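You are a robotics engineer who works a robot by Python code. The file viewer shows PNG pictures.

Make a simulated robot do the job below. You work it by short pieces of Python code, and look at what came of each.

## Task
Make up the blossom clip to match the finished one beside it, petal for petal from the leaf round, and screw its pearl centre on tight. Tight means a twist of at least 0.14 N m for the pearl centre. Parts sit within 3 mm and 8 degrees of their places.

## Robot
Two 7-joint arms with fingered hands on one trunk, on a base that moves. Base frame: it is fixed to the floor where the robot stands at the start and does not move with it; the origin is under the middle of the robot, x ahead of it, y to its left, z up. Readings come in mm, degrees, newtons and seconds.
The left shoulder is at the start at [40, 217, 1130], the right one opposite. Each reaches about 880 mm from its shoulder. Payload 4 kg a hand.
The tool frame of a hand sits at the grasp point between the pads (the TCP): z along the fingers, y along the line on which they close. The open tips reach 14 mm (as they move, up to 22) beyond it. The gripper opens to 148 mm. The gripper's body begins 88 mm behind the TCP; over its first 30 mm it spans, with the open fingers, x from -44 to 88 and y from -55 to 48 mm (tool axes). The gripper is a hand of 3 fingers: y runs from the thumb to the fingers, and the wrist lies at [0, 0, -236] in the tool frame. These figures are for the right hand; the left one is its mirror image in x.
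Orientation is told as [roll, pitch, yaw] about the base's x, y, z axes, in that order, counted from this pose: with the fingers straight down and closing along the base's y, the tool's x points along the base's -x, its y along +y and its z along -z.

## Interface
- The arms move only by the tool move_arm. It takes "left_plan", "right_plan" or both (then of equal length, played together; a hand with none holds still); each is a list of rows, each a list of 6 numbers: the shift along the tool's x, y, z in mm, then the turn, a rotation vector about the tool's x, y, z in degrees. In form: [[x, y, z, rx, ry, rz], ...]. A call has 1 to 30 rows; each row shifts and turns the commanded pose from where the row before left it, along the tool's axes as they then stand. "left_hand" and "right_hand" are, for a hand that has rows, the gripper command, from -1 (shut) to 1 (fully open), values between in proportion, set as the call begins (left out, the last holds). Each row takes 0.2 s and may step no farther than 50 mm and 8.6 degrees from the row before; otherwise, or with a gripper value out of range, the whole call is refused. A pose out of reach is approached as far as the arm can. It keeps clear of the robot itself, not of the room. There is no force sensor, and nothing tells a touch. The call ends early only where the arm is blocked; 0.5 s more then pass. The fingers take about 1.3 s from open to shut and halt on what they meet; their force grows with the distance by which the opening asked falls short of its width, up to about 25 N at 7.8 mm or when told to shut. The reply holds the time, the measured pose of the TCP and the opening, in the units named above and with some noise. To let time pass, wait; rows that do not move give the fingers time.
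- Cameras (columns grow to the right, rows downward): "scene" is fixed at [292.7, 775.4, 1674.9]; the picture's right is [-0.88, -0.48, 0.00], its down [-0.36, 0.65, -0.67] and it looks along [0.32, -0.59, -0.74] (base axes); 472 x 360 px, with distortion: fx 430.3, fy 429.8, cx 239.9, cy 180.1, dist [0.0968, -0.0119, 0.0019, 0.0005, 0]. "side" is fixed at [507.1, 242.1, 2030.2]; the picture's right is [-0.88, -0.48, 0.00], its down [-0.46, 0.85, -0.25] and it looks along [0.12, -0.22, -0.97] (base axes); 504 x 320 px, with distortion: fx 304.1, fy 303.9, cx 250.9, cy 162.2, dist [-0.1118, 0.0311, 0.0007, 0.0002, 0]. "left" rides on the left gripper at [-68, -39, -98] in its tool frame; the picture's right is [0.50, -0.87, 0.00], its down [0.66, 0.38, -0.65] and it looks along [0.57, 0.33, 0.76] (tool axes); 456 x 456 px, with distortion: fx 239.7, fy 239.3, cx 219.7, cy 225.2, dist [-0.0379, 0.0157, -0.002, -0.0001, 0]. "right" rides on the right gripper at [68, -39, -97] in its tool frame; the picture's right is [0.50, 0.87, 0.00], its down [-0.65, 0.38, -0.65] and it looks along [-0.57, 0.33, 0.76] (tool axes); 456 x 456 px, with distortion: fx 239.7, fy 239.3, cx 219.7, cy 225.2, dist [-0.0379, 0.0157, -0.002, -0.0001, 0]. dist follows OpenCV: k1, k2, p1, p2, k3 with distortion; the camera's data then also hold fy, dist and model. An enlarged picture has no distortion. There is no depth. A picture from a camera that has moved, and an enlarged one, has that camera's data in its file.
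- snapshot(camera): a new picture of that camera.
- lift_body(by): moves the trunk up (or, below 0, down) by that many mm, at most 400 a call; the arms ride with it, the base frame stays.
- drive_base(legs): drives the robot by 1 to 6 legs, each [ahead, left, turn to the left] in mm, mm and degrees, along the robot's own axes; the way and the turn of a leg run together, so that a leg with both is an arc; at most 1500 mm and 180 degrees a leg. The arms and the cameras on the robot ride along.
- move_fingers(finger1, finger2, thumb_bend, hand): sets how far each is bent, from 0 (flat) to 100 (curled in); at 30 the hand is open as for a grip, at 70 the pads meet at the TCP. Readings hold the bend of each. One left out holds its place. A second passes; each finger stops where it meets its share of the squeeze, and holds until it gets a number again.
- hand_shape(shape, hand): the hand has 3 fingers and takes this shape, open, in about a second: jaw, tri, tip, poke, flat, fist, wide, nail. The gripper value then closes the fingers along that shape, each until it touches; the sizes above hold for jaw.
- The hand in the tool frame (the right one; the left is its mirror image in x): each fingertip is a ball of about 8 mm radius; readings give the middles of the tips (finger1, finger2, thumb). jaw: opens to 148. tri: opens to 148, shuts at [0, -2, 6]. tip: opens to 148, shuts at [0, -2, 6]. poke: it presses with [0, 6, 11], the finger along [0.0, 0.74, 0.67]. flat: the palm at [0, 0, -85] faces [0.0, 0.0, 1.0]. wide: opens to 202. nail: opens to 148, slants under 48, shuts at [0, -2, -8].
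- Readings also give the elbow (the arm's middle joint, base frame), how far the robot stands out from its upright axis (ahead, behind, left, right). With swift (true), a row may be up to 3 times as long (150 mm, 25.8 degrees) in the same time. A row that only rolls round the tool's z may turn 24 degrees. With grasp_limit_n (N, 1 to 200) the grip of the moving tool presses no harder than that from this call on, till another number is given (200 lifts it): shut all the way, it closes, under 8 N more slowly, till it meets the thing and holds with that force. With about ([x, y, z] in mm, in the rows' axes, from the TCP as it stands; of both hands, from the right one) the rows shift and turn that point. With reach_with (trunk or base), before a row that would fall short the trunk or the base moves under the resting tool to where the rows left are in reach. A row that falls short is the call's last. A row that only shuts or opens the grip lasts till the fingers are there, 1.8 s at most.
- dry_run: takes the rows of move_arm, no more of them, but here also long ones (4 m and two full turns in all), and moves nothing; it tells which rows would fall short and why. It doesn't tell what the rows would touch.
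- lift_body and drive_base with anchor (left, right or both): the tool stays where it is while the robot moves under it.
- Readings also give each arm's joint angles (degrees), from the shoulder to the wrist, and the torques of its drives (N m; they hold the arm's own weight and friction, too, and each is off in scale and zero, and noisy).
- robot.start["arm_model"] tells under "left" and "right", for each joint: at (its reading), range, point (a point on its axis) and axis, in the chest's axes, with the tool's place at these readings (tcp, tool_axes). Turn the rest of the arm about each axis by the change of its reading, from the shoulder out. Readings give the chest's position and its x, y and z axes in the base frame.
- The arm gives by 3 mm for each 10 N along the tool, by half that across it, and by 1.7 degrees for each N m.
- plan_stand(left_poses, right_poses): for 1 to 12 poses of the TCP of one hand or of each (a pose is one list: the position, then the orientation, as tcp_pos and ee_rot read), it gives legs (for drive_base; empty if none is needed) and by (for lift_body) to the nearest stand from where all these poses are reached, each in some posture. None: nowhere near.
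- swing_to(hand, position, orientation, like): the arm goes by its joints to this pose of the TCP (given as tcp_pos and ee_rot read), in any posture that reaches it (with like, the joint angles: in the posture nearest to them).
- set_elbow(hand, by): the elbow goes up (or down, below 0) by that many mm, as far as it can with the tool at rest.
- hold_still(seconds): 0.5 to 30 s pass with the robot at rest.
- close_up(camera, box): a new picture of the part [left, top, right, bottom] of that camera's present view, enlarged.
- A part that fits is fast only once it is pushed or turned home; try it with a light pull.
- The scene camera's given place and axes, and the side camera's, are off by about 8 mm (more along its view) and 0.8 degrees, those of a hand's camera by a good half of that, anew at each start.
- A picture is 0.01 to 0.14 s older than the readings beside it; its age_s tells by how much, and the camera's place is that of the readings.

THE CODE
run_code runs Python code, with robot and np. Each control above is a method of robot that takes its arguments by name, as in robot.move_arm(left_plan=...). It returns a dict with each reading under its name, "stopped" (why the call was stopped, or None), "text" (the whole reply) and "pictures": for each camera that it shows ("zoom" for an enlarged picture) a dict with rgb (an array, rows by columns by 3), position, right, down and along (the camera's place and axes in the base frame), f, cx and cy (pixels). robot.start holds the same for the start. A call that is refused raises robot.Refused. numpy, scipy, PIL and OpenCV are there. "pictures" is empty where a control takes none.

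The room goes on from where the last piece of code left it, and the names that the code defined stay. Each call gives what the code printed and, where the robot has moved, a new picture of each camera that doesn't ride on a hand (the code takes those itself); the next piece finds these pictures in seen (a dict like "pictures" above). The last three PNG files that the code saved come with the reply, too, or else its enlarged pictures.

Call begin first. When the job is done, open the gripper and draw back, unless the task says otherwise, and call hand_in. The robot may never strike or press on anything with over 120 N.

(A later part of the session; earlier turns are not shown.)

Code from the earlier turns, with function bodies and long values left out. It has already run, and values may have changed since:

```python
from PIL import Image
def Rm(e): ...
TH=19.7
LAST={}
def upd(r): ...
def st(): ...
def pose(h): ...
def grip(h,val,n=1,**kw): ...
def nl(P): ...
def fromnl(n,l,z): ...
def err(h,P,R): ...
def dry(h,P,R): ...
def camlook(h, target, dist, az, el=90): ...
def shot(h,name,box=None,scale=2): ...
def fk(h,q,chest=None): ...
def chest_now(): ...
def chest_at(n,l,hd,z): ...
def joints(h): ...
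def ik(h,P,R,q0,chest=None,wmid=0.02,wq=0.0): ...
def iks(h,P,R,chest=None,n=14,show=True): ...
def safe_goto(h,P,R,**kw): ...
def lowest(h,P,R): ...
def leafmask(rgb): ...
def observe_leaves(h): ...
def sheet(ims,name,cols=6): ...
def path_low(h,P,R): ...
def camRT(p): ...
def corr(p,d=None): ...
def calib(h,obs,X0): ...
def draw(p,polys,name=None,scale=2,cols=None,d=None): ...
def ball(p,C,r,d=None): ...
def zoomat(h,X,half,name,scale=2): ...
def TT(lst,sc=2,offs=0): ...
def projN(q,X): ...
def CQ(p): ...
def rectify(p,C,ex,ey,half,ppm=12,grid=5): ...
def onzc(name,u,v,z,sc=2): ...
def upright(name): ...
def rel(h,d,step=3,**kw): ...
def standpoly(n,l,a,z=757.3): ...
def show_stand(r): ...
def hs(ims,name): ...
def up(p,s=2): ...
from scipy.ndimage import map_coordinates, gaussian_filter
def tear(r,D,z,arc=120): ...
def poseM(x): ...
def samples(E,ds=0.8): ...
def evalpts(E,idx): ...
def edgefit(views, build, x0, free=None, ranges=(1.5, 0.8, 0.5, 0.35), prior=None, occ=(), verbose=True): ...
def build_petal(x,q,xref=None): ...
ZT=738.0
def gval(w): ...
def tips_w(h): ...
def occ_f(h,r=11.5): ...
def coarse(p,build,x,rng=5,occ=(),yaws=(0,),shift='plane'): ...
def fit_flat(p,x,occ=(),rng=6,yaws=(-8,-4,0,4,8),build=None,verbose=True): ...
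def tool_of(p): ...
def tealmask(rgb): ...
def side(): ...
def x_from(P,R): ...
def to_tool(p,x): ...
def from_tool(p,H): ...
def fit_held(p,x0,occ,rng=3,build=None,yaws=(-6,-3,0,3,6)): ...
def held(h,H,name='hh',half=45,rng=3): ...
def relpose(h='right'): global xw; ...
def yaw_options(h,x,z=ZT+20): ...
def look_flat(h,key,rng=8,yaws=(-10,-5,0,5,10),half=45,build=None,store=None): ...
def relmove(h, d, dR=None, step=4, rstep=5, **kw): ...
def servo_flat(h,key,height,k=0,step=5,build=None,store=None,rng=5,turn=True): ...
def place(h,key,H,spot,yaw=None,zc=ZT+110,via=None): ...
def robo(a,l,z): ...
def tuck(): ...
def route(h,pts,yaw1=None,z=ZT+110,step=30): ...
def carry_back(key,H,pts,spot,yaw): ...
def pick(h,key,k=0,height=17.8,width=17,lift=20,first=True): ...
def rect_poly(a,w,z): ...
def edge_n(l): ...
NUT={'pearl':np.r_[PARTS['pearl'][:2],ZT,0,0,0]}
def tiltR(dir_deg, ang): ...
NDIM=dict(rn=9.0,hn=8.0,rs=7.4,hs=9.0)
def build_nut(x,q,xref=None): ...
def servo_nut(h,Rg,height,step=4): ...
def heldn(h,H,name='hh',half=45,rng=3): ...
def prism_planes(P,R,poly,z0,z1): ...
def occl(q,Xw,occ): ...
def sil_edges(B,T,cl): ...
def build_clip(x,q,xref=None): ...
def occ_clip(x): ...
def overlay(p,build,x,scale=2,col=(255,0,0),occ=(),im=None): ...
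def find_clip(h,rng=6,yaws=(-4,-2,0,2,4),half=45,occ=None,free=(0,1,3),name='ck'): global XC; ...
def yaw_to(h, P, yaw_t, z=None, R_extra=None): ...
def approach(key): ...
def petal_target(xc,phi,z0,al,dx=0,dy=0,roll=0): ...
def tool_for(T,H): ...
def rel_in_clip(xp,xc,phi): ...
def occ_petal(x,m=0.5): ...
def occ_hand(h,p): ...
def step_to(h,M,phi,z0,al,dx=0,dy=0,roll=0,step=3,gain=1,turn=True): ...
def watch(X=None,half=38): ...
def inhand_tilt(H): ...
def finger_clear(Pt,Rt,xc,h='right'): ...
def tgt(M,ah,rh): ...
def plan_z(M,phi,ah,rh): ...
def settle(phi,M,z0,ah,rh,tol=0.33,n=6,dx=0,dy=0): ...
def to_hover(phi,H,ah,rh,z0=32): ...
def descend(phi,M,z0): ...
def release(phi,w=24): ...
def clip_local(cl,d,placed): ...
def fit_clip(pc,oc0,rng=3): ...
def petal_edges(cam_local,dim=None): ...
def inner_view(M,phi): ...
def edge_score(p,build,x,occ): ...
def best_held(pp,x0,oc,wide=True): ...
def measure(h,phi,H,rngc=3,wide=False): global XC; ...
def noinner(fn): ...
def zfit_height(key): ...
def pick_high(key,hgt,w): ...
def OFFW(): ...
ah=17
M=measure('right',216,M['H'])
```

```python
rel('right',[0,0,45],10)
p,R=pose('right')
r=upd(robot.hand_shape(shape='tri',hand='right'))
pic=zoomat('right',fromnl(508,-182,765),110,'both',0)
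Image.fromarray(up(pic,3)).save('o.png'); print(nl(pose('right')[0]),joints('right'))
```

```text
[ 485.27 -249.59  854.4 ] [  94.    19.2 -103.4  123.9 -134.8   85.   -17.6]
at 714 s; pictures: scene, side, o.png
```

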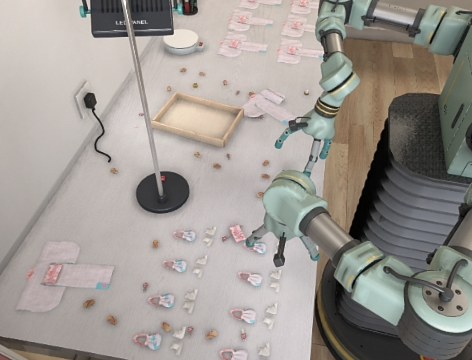

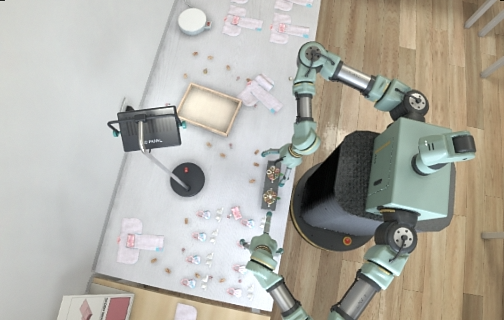

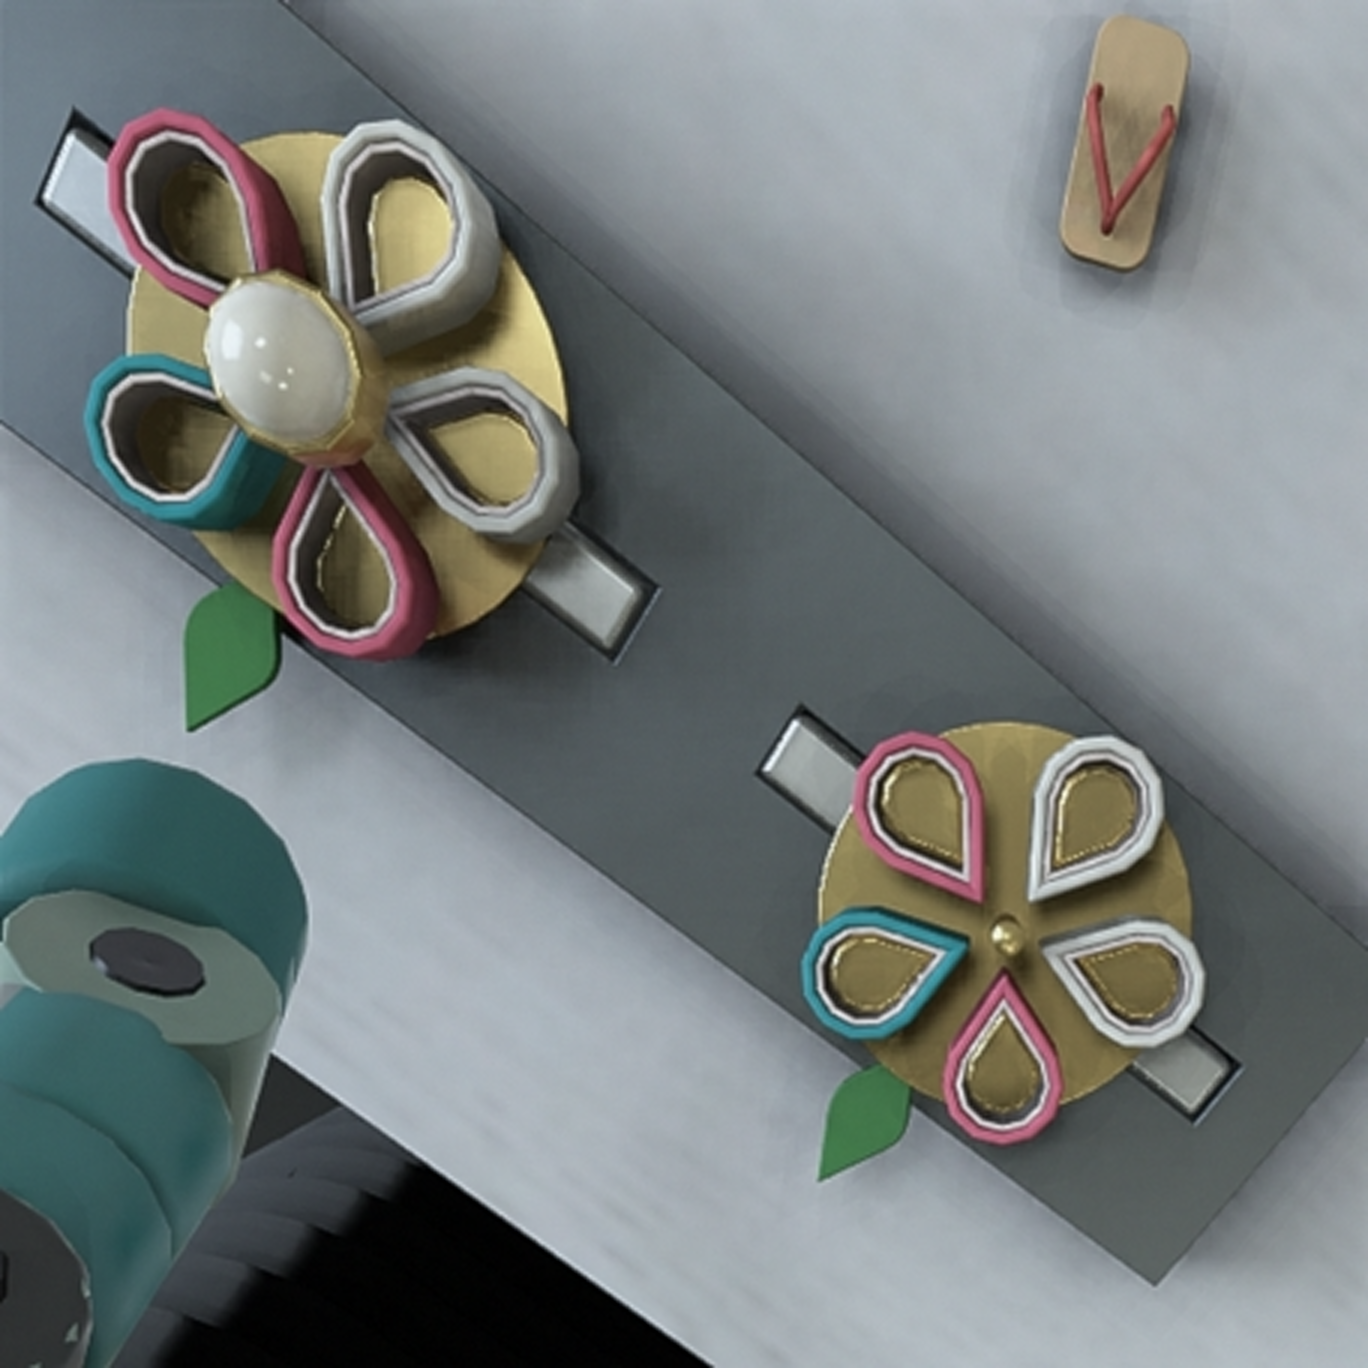

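```python
safe_goto('right',fromnl(500,-245,850),Rm([0,0,TH+180]),step=10,rstep=5,fix=0)
print(joints('right'))
ims=[]
for sh in ['nail','tip','tri']:
    upd(robot.hand_shape(shape=sh,hand='right'))
    grip('right',gval(18.5),n=1)
    print(sh,LAST['right_gripper_width'],LAST['right_fingertips'],LAST['right_bend'])
    P,R=pose('right')
    a=watch(P+R@np.array([0,0,-5.]),50); b=up(zoomat('right',P+R@np.array([0,0,0.]),70,'x',0),2)
    ims.append(np.vstack([a,b]))
Image.fromarray(np.hstack(ims)).resize((2052,1368)).save('o.png')
```

```text
right at nl [ 500.04 -243.62  850.2 ] err [ 0.42 -1.31 -0.2 ] 0.22
[  94.8   11.9 -102.9  104.9 -116.    92.   -29.1]
nail 18.6 [[14.6, 9.7, -8.6], [-15.2, 8.2, -8.1], [0.2, -17.9, -7.5]] [70.0, 70.0, 58.0]
tip 17.1 [[14.0, 7.8, 6.1], [-13.7, 7.8, 5.8], [0.0, -16.2, 5.3]] [66.0, 66.0, 65.0]
tri 19.8 [[10.6, 6.1, 3.5], [-10.6, 5.9, 3.4], [-0.4, -15.9, 4.0]] [68.0, 68.0, 64.0]
at 728 s; pictures: scene, side
```

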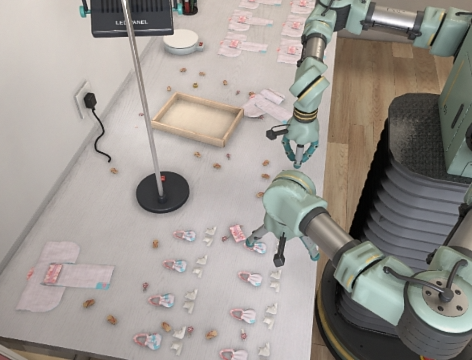

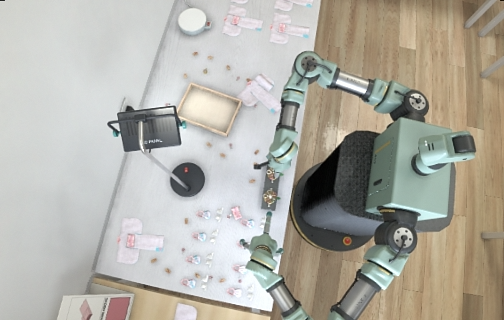

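```python
Image.fromarray(np.hstack(ims)).resize((1800,1200)).save('o2.png')
```

```text
at 728 s; pictures: o2.png
```

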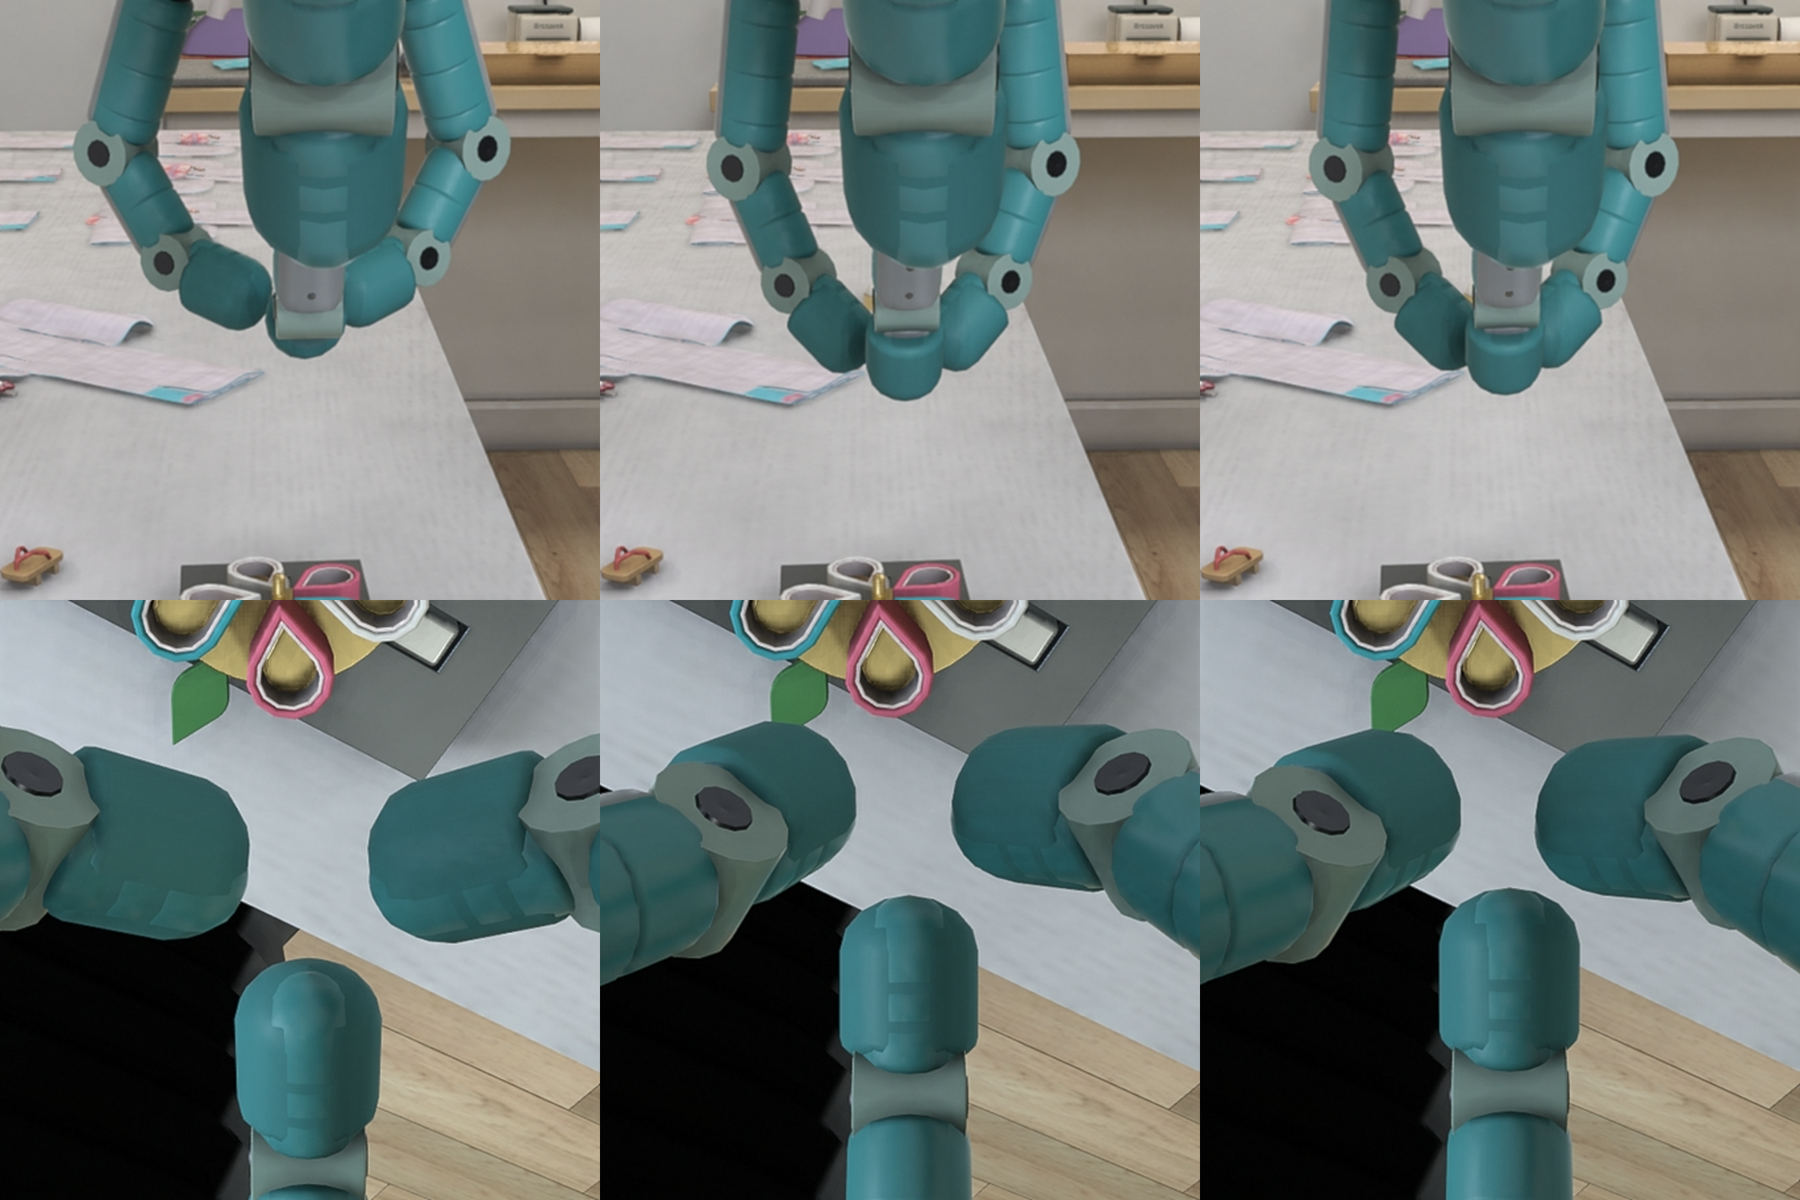

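```python
upd(robot.hand_shape(shape='nail',hand='right')); grip('right',gval(32),grasp_limit_n=200)
print(LAST['right_gripper_width'],LAST['right_fingertips'])
x=NUT['pearl']
ok=yaw_to('right',np.r_[x[:2],ZT+110],240); print(ok,joints('right'))
Rg=Rm([0,0,TH+240])
safe_goto('right',np.r_[x[:2],ZT+45],Rg,quiet=True,fix=0,step=15)
p,x=look_flat('right','pearl',8,(-12,-8,-4,0,4,8,12),build=build_nut,store=NUT)
print(nl(x[:3]),x[3]-TH,joints('right'))
Image.fromarray(overlay(p,build_nut,x,2)).save('o.png')
```

```text
31.3 [[18.8, 11.4, -8.8], [-17.7, 11.0, -8.0], [0.1, -24.9, -8.5]]
True [ 110.7   69.  -124.9   99.  -110.3   87.5 -152.2]
right at nl [ 487.99 -710.7   784.6 ] err [-1.32  0.57 -1.6 ] 0.5
fit [ 700.2  -501.66  738.      0.59    0.      0.  ] n [(80, 81)] med 0.079
[ 490.11 -708.33  738.  ] -19.11422339492757 [ 100.9   67.5 -124.2   97.  -110.7   77.  -147.8]
at 739 s; pictures: scene, side, o.png
```

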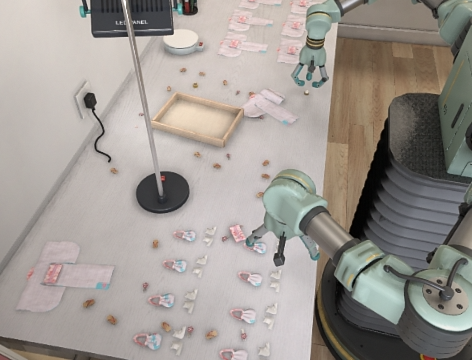

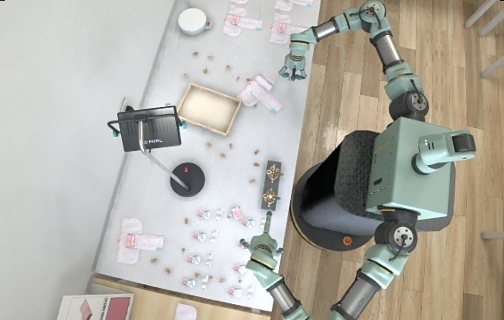

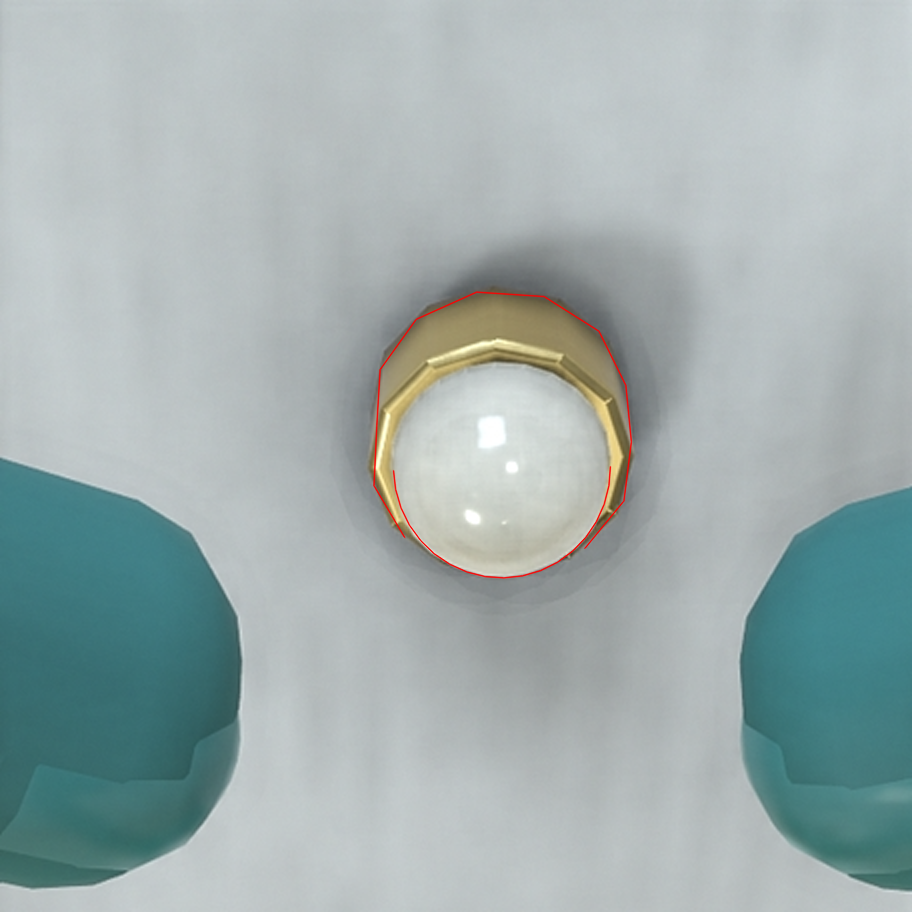

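```python
def fit_nut_flat(p,x,oc,rng=2):
    best=None
    for dy in range(-15,15,5):
        xx=np.array(x,float); xx[3]+=dy; xx=edgefit([p],build_nut,xx,free=[0,1,3],occ=oc,ranges=(.5,.3,.25),verbose=False); s=edge_score(p,build_nut,xx,oc)
        if best is None or s>best[0]: best=(s,xx)
    return best[1]
x=fit_nut_flat(p,x,occ_f('right')); NUT['pearl']=x; print(x[3]-TH)
im1=overlay(p,build_nut,x,2)
yf=(x[3]-TH+15); yaw_t=yf+30*np.round((230-yf)/30); print(yaw_t)
Rg=Rm([0,0,TH+yaw_t])
def servo_nut2(h,Rg,height,step=4,off=(0,-1.0)):
    x=NUT['pearl']; p=zoomat(h,x[:3]+[0,0,5],45,'lk',0); oc=occ_f(h)
    x=coarse(p,build_nut,np.r_[x[:2],ZT,x[3],0,0],4,oc,(0,)); x=edgefit([p],build_nut,x,free=[0,1,3],occ=oc,ranges=(.5,.3,.25),verbose=False); NUT['pearl']=x
    xz=edgefit([p],build_nut,x,free=[0,1,2,3],ranges=(.4,.3),occ=oc,verbose=False)
    Pt,Rt=tool_of(p); g=Rg@np.array([off[0],off[1],0.]); xm=x+(xz-x)*0.5 if abs(xz[2]-x[2])<4 else x
    d=xm[:3]+[-g[0],-g[1],height]-Pt
    print('  in tool',to_tool(p,x)[0],to_tool(p,xz)[0],'servo d',d); 
    if height is not None: relmove(h,d,Rg@Rt.T,step)
    return p,x
p,x=servo_nut2('right',Rg,22)
p,x=servo_nut2('right',Rg,10)
p,x=servo_nut2('right',Rg,5,step=2)
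hs([im1,overlay(p,build_nut,x,2)],'o.png'); print(LAST['right_fingertips'])
```

```text
-20.411204708064155
234.58879529193584
  in tool [ 1.76  1.37 48.28] [ 1.46  1.56 48.84] servo d [  2.92   1.1  -26.55]
  in tool [-0.58 -3.5  19.45] [ 0.04 -3.82 18.6 ] servo d [-2.68  0.43 -9.02]
  in tool [ 0.46  0.44 11.02] [ 0.18  0.64 11.45] servo d [ 1.53 -0.1  -6.24]
[[20.0, 11.6, -7.5], [-20.1, 12.4, -9.1], [-0.1, -23.5, -7.5]]
at 743 s; pictures: scene, side, o.png
```

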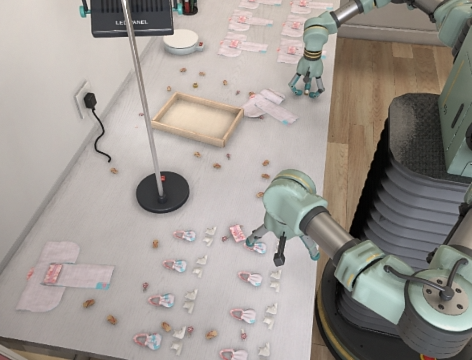

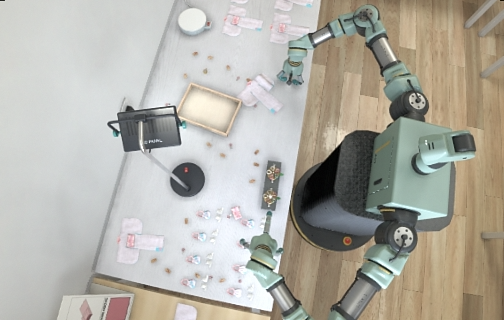

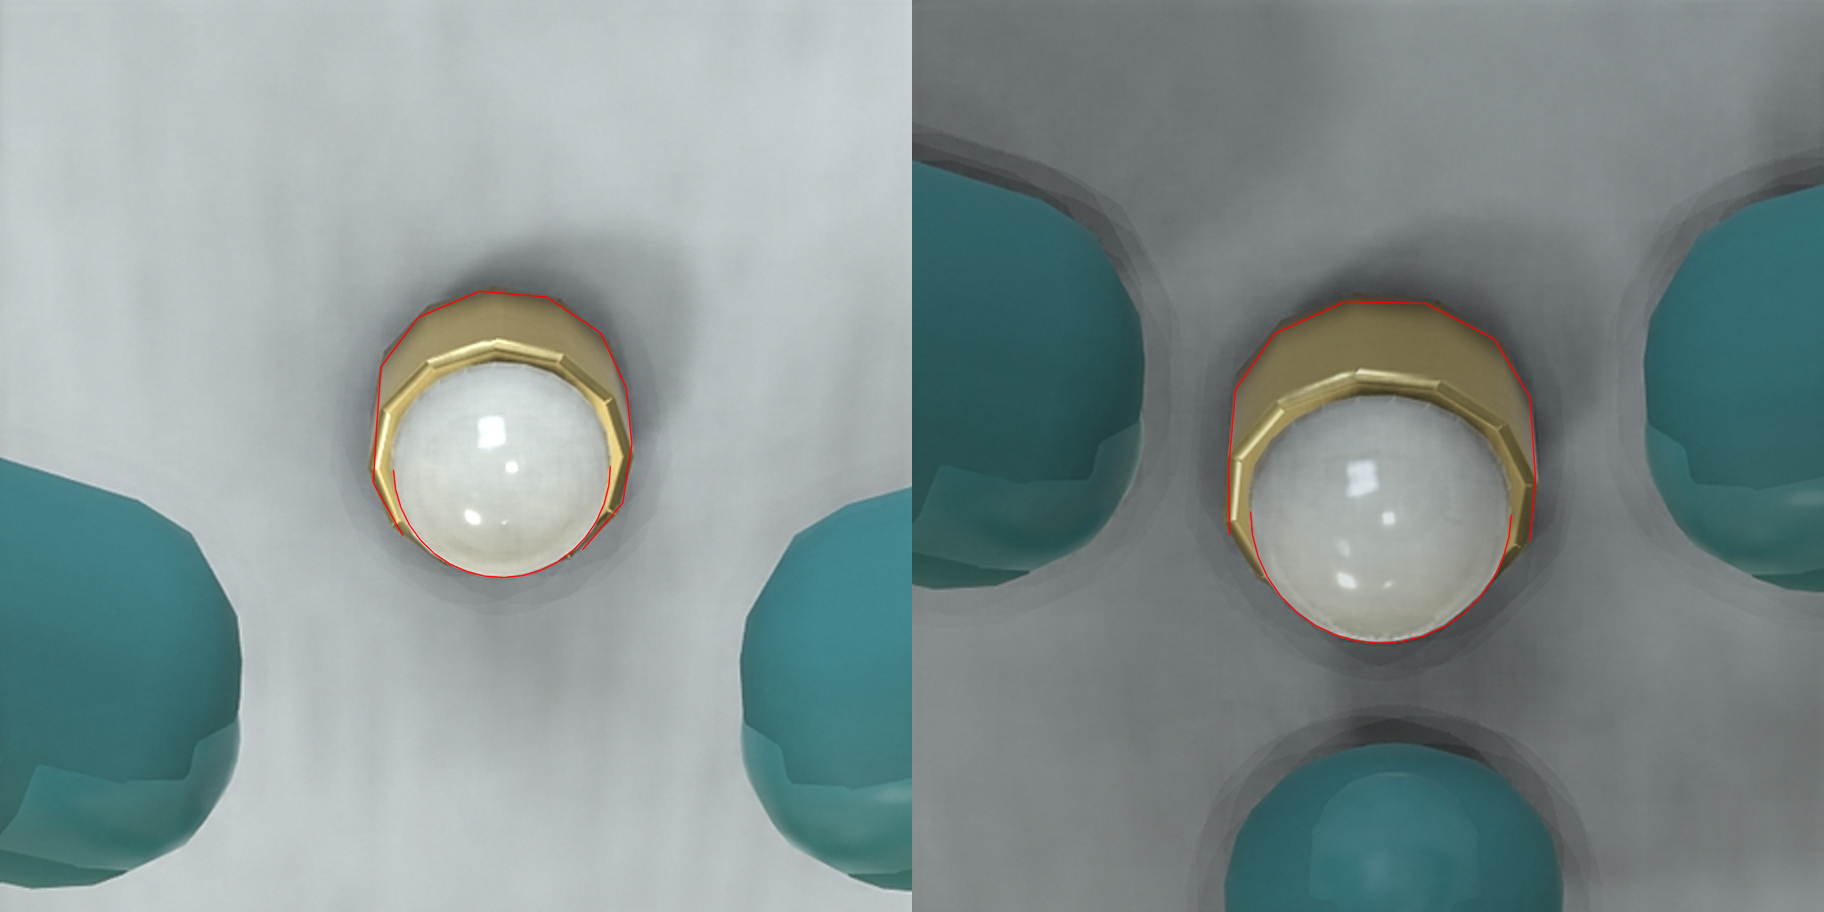

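```python
yaw_t-=6.8; Rg=Rm([0,0,TH+yaw_t]); NUT['pearl'][3]-=6.8
p,x=servo_nut2('right',Rg,3.2,step=2)
p0=zoomat('right',x[:3]+[0,0,5],45,'lk',0)
x=edgefit([p0],build_nut,coarse(p0,build_nut,x,3,occ_f('right')),free=[0,1,2],occ=occ_f('right'),ranges=(.5,.3,.25),verbose=False); print('before',to_tool(p0,x)[0])
grip('right',-1,grasp_limit_n=4); print(LAST['right_gripper_width'],LAST['right_fingertips'],LAST['right_bend'])
p1=zoomat('right',x[:3]+[0,0,5],45,'lk',0)
rel('right',[0,0,4],4); print(LAST['right_gripper_width'],LAST['right_fingertips'],LAST['right_bend'])
p2=zoomat('right',x[:3]+[0,0,9],45,'lk',0)
Image.fromarray(np.hstack([up(q_,2)[100:850,150:760] for q_ in(p0,p1,p2)])).save('o.png')
```

```text
in tool [ 1.09 -1.42  3.84] [ 1.06 -1.41  3.86] servo d [-0.11  1.05 -0.65]
before [-1.55 -0.27  3.97]
13.8 [[11.6, 7.1, -9.3], [-11.0, 6.7, -8.4], [0.1, -15.6, -7.9]] [72.0, 72.0, 59.0]
13.7 [[11.6, 7.1, -9.3], [-11.0, 6.7, -8.4], [0.1, -15.6, -7.9]] [72.0, 72.0, 59.0]
at 746 s; pictures: scene, side, o.png
```

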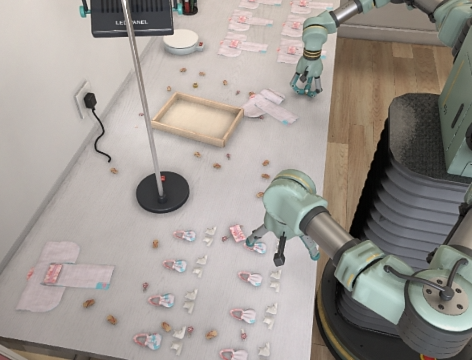

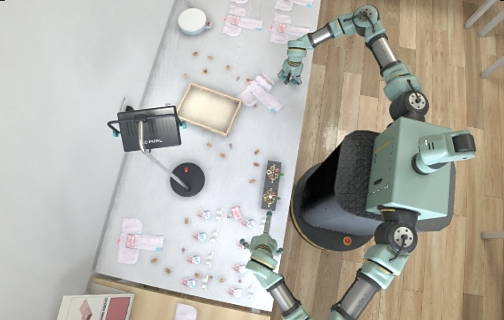

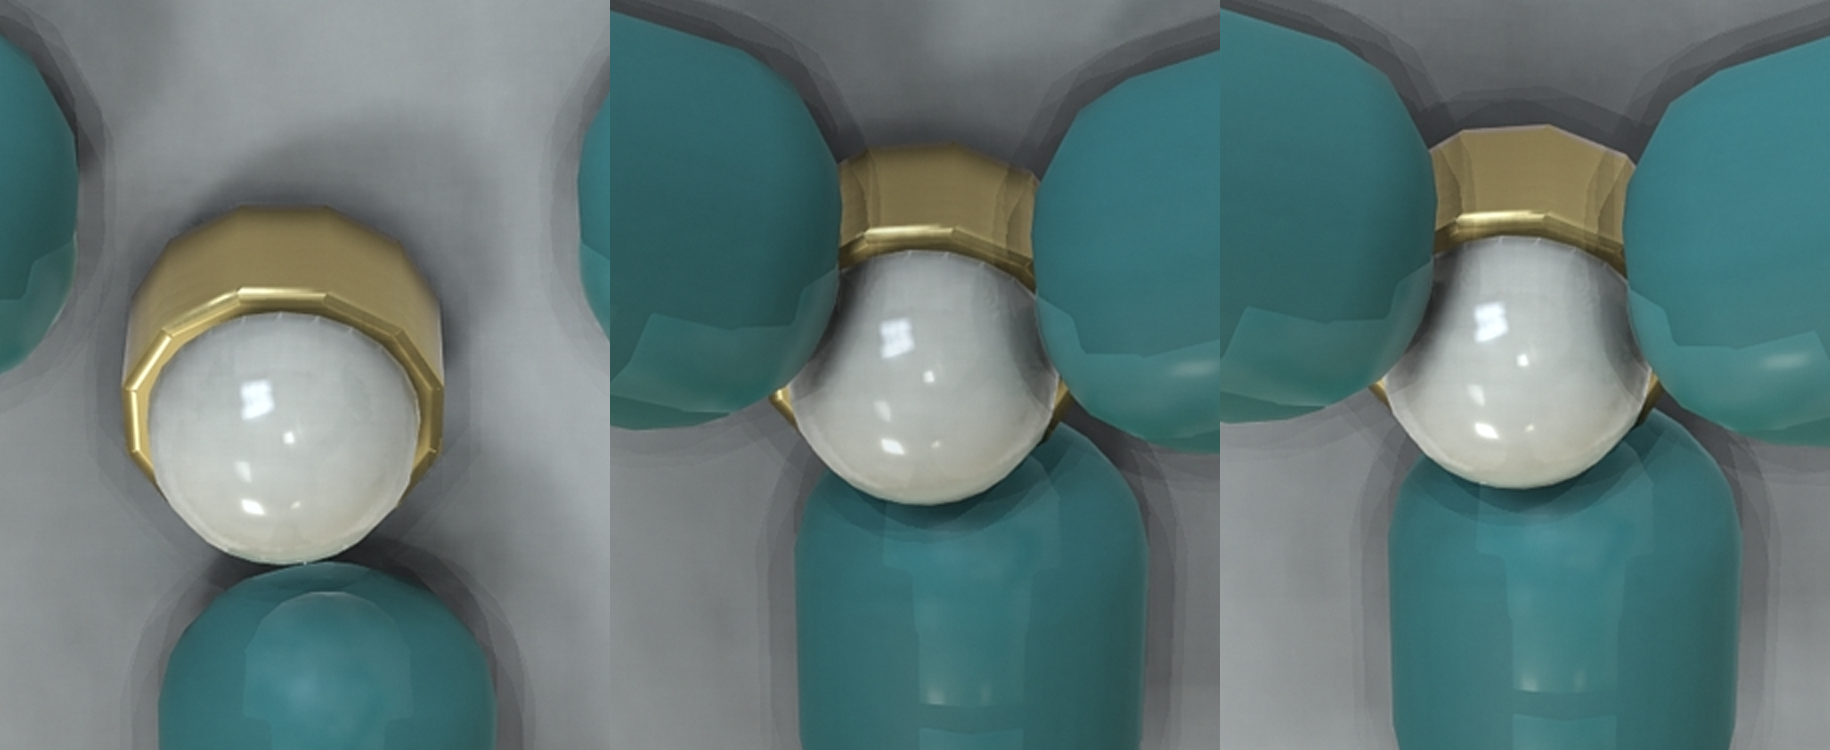

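```python
JN=dict(rj=7.5,hj=8.3,rb=9.15)
def build_nut2(x,q,xref=None):
    P,R=poseM(x[:6]); Pr,Rr=poseM((x if xref is None else xref)[:6])
    J=JN if len(x)==6 else dict(JN,hj=x[6],rb=x[7])
    cl=Rr.T@(q['position']-Pr); a=np.radians(np.arange(12)*30); ring=np.c_[np.cos(a),np.sin(a),np.zeros(12)]
    E=[]; B=ring*J['rb']+[0,0,.2]; Br=ring*9.05
    for i in range(12):
        j=(i+1)%12; m=(ring[i]+ring[j]); m/=np.linalg.norm(m); v=cl-Br[i]; v/=np.linalg.norm(v)
        if m@v>0.15: E.append((B[i],B[j],'b'))
    az=np.arctan2(cl[1],cl[0]); ts=az+np.radians(np.arange(-70,71,10)); C=np.c_[np.cos(ts),np.sin(ts),0*ts]*J['rj']+[0,0,J['hj']]
    for i in range(len(ts)-1): E.append((C[i],C[i+1],'j'))
    Cr=np.array([0,0,NDIM['hs']]); r=NDIM['rs']
    # sphere outline, built in the world frame
    Cw=P+R@Cr; Cwr=Pr+Rr@Cr; v=Cwr-q['position']; L=np.linalg.norm(v); v/=L; e1=np.cross(v,[0,0,1.]); e1/=np.linalg.norm(e1); e2=np.cross(e1,v)
    cs=lambda t,C: C-v*r*r/L+r*np.sqrt(1-(r/L)**2)*(e1*np.cos(t)+e2*np.sin(t))
    out=[(P+R@a_,P+R@b_,t) for a_,b_,t in E]; ts=np.radians(np.arange(0,361,10))
    for t0,t1 in zip(ts[:-1],ts[1:]):
        if min((Rr.T@(cs(t,Cwr)-Pr))[2] for t in(t0,t1))>NDIM['hn']+0.8: out.append((cs(t0,Cw),cs(t1,Cw),'s'))
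    return out
def occ_n(p,h='right',r=8.6):
    P,R=tool_of(p); out=[]
    for t in np.array(LAST[h+'_fingertips']):
        u=np.array([t[0],t[1],0]); u/=np.linalg.norm(u); ax=u*0.88+np.array([0,0,-0.47])
        for s in(0,4,8,12,18,25): out.append((P+R@(t+ax*s+u*1.5+[0,0,1]),r+(0 if s==0 else 1.5)))
    return out
xx=np.array(x,float); best=None
for dy in range(-15,15,5):
    y=edgefit([p0],build_nut2,np.r_[xx[:3],xx[3]+dy,0,0,8.3,9.15],free=[0,1,2,3,6,7],ranges=(.6,.4,.3,.25),verbose=False); s=edge_score(p0,build_nut2,y,())
    if best is None or s>best[0]: best=(s,y)
y=best[1]; print(y,best[0]); JN['hj']=y[6]; JN['rb']=y[7]
H0=to_tool(p0,y[:6]); print(H0[0])
def nut_in(p,H,rng=2.5,zprior=None):
    oc=occ_n(p); x0=from_tool(p,H); x=coarse(p,build_nut2,x0,rng,oc,(-6,0,6),shift='ray')
    def pr(xx):
        Hh=to_tool(p,xx); c=Hh[0]+Hh[1]@np.array([0,0,7.]); return np.r_[(c[:2]-[0,-1])@np.array([.866,-.5])*0.3]
    x=edgefit([p],build_nut2,x,occ=oc,ranges=(1.0,0.6,0.4,0.3,0.25),prior=pr,verbose=False); H2=to_tool(p,x)
    print('  nut in tool',H2[0],'axis lean (tool x,y)',np.degrees(H2[1][:2,2]).round(1),'score',edge_score(p,build_nut2,x,oc).round(2),'t',LAST['clock']); return x,H2
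x1,H1=nut_in(p1,H0); x2,HN=nut_in(p2,H1)
ims=[overlay(p0,build_nut2,y[:6],2),overlay(p2,build_nut2,x2,2,occ=occ_n(p2))]
upd(robot.hold_still(seconds=4)); p3=zoomat('right',x[:3]+[0,0,9],45,'lk',0); x3,HN=nut_in(p3,HN); ims.append(overlay(p3,build_nut2,x3,2,occ=occ_n(p3)))
Image.fromarray(np.hstack([q_[100:850,150:760] for q_ in ims])).save('o.png')
```

```text
[ 700.07 -500.78  739.57   -6.53    0.      0.      8.03    8.54] 3.6699811835768807
[-0.22 -1.07  2.45]
  nut in tool [ 0.89 -1.53  3.2 ] axis lean (tool x,y) [0.9 0.4] score 2.89 t 746.0
  nut in tool [ 4.38 -2.97 -1.19] axis lean (tool x,y) [ 4.9 -5.1] score 3.36 t 746.0
  nut in tool [ 4.37 -3.25 -0.75] axis lean (tool x,y) [ 4.3 -4. ] score 3.52 t 750.0
at 750 s; pictures: scene, side, o.png
```

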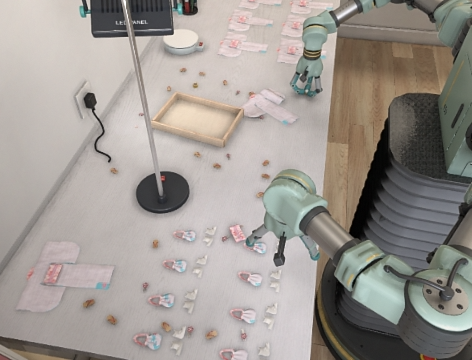

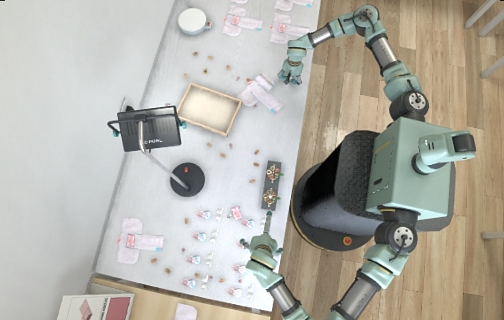

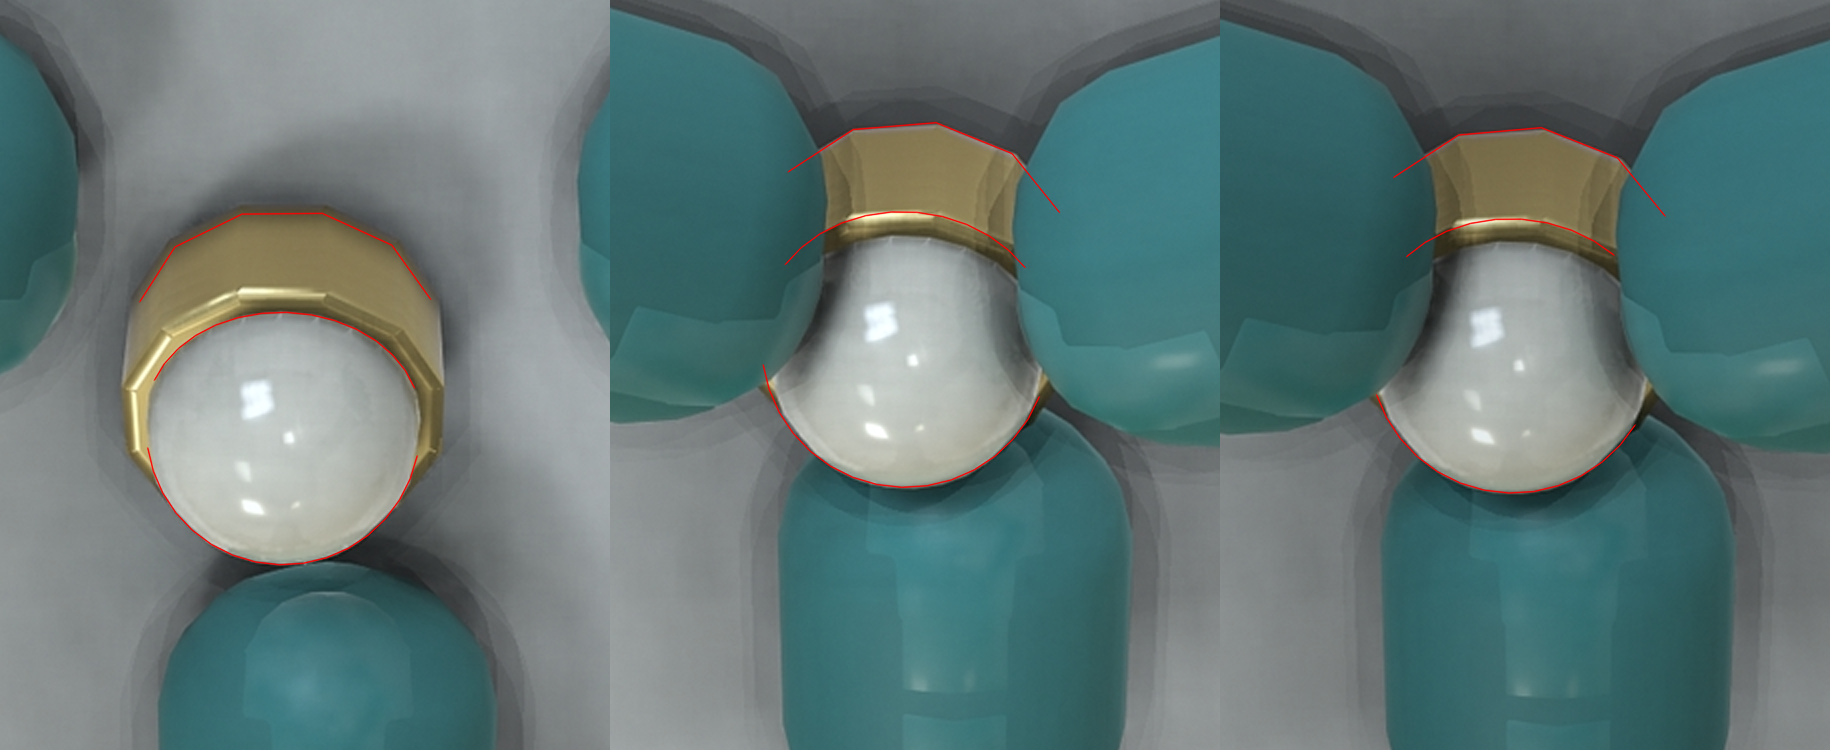

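```python
def chroma(p):
    a=gaussian_filter(np.asarray(p['rgb']).astype(float),(0.6,0.6,0)); s=a.sum(2)+25
    c=np.stack([(a[...,0]-a[...,2])/s,(a[...,1]-a[...,0])/s,0*s],-1)*500+128
    q=dict(p); q['rgb']=np.clip(c,0,255); return q
JN=dict(rj=7.5,hj=8.3,rb=9.05)
c0=chroma(p0); best=None
for dy in range(-15,15,5):
    y=edgefit([p0],build_nut,np.r_[x[:3],x[3]+dy,0,0],free=[0,1,2,3],ranges=(.4,.3),verbose=False)
    y=edgefit([c0,c0,p0],build_nut2,np.r_[y,8.3,9.05],free=[0,1,2,3,6],ranges=(.4,.3,.25),verbose=False); s=edge_score(c0,build_nut2,y,())
    if best is None or s>best[0]: best=(s,y)
y=best[1]; print(y,best[0]); JN['hj']=y[6]; H0=to_tool(p0,y[:6]); print(H0[0])
def nut_in(p,H,rng=2,quiet=False):
    oc=occ_n(p); c=chroma(p); x0=from_tool(p,H); x=coarse(c,build_nut2,x0,rng,oc,(-6,0,6),shift='ray')
    def pr(xx):
        Hh=to_tool(p,xx); c=Hh[0]+Hh[1]@np.array([0,0,7.]); return np.r_[(c[:2]-[0,-1])@np.array([.866,-.5])*0.3]
    x=edgefit([c],build_nut2,x,occ=oc,ranges=(0.8,0.5,0.35,0.3),prior=pr,verbose=False); H2=to_tool(p,x)
    if not quiet: print('  nut in tool',H2[0],'axis lean (tool x,y)',np.degrees(H2[1][:2,2]).round(1),'score',edge_score(c,build_nut2,x,oc).round(2),'t',LAST['clock'])
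    return x,H2
x1,H1=nut_in(p1,H0,3); x2,H2=nut_in(p2,H1); x3,HN=nut_in(p3,H2)
ims=[overlay(p0,build_nut2,y[:6],2),overlay(p3,build_nut2,x3,2,occ=occ_n(p3)),up(dict(rgb=chroma(p3)['rgb'].astype(np.uint8)),2)]
Image.fromarray(np.hstack([q_[100:850,150:760] for q_ in ims])).save('o.png')
```

```text
[ 700.13 -501.16  739.21   -7.22    0.      0.      7.88    9.05] 3.489926827381637
[-0.55 -0.87  2.81]
  nut in tool [ 1.26 -1.62  2.75] axis lean (tool x,y) [0.4 0.2] score 3.31 t 750.0
  nut in tool [ 1.44 -1.5   3.31] axis lean (tool x,y) [-0.9 -0.5] score 3.2 t 750.0
  nut in tool [ 1.61 -2.    3.39] axis lean (tool x,y) [-1.   0.1] score 2.92 t 750.0
at 750 s; pictures: o.png
```

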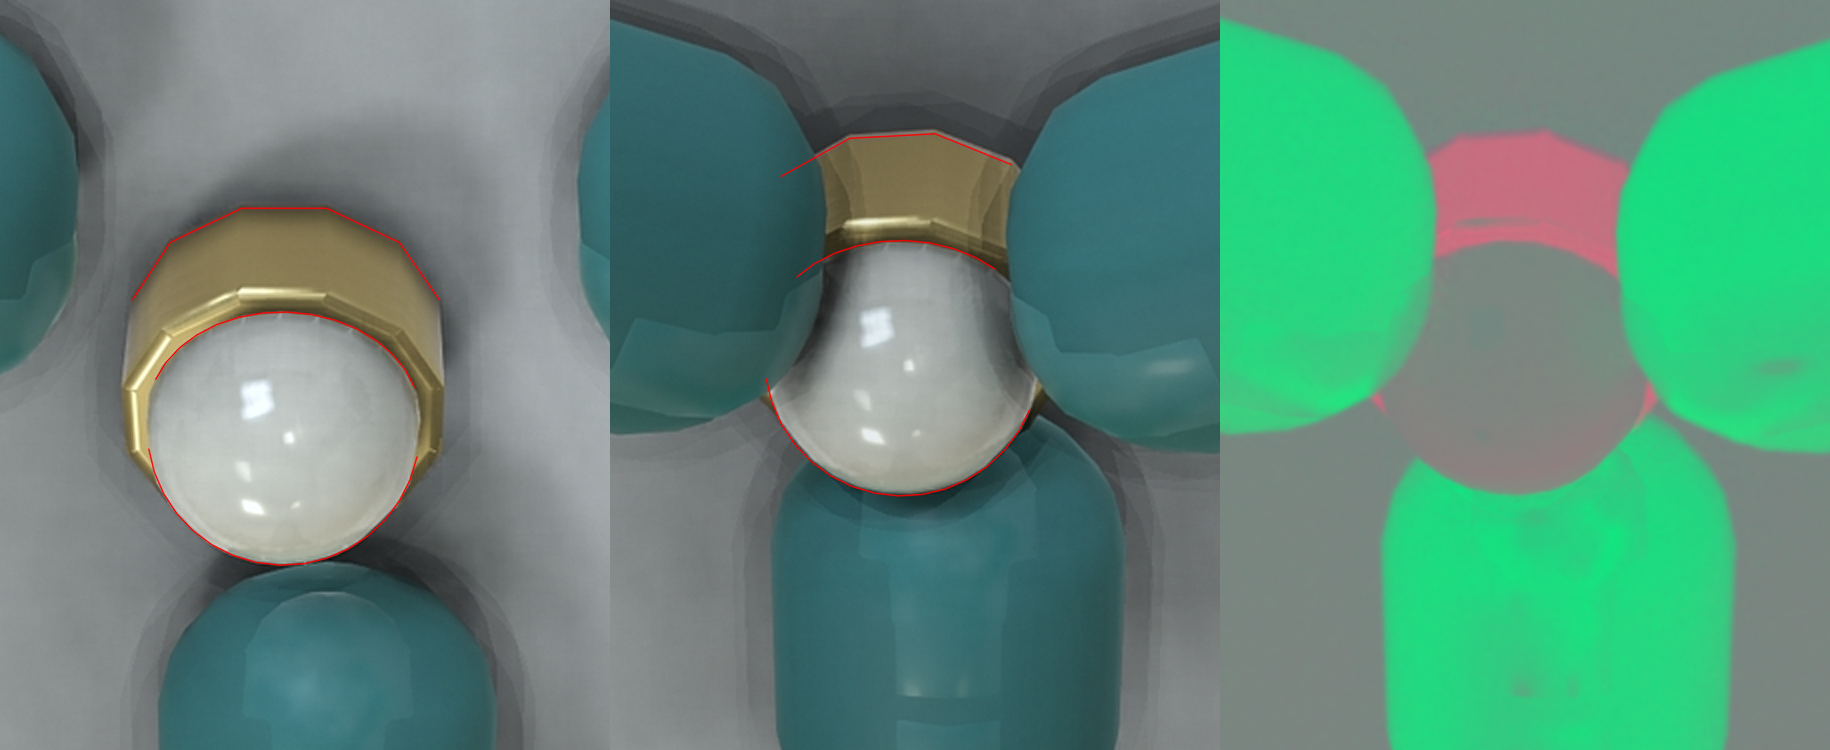

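```python
def nut_look(H,quiet=False,half=42):
    P,R=pose('right'); p=zoomat('right',P+R@np.array([0,0,-3.]),half,'nl',0); x,H2=nut_in(p,H,quiet=quiet); return p,x,H2
rel('right',[0,0,24],8)
ok=yaw_to('right',fromnl(485,-390,ZT+30),150); print(ok,joints('right'))
p,x,HN=nut_look(HN)
hs([overlay(p,build_nut2,x,2,occ=occ_n(p)),watch(x[:3]+[0,0,8],38)],'o.png')
```

```text
right at nl [ 484.64 -392.55  767.2 ] err [-0.52  2.52  0.8 ] 0.37
True [  82.4   34.6 -104.3  114.5 -130.9   90.2   -7.8]
  nut in tool [ 1.48 -1.1   5.28] axis lean (tool x,y) [ 2.8 -9.9] score 2.86 t 755.3
at 755 s; pictures: scene, side, o.png
```

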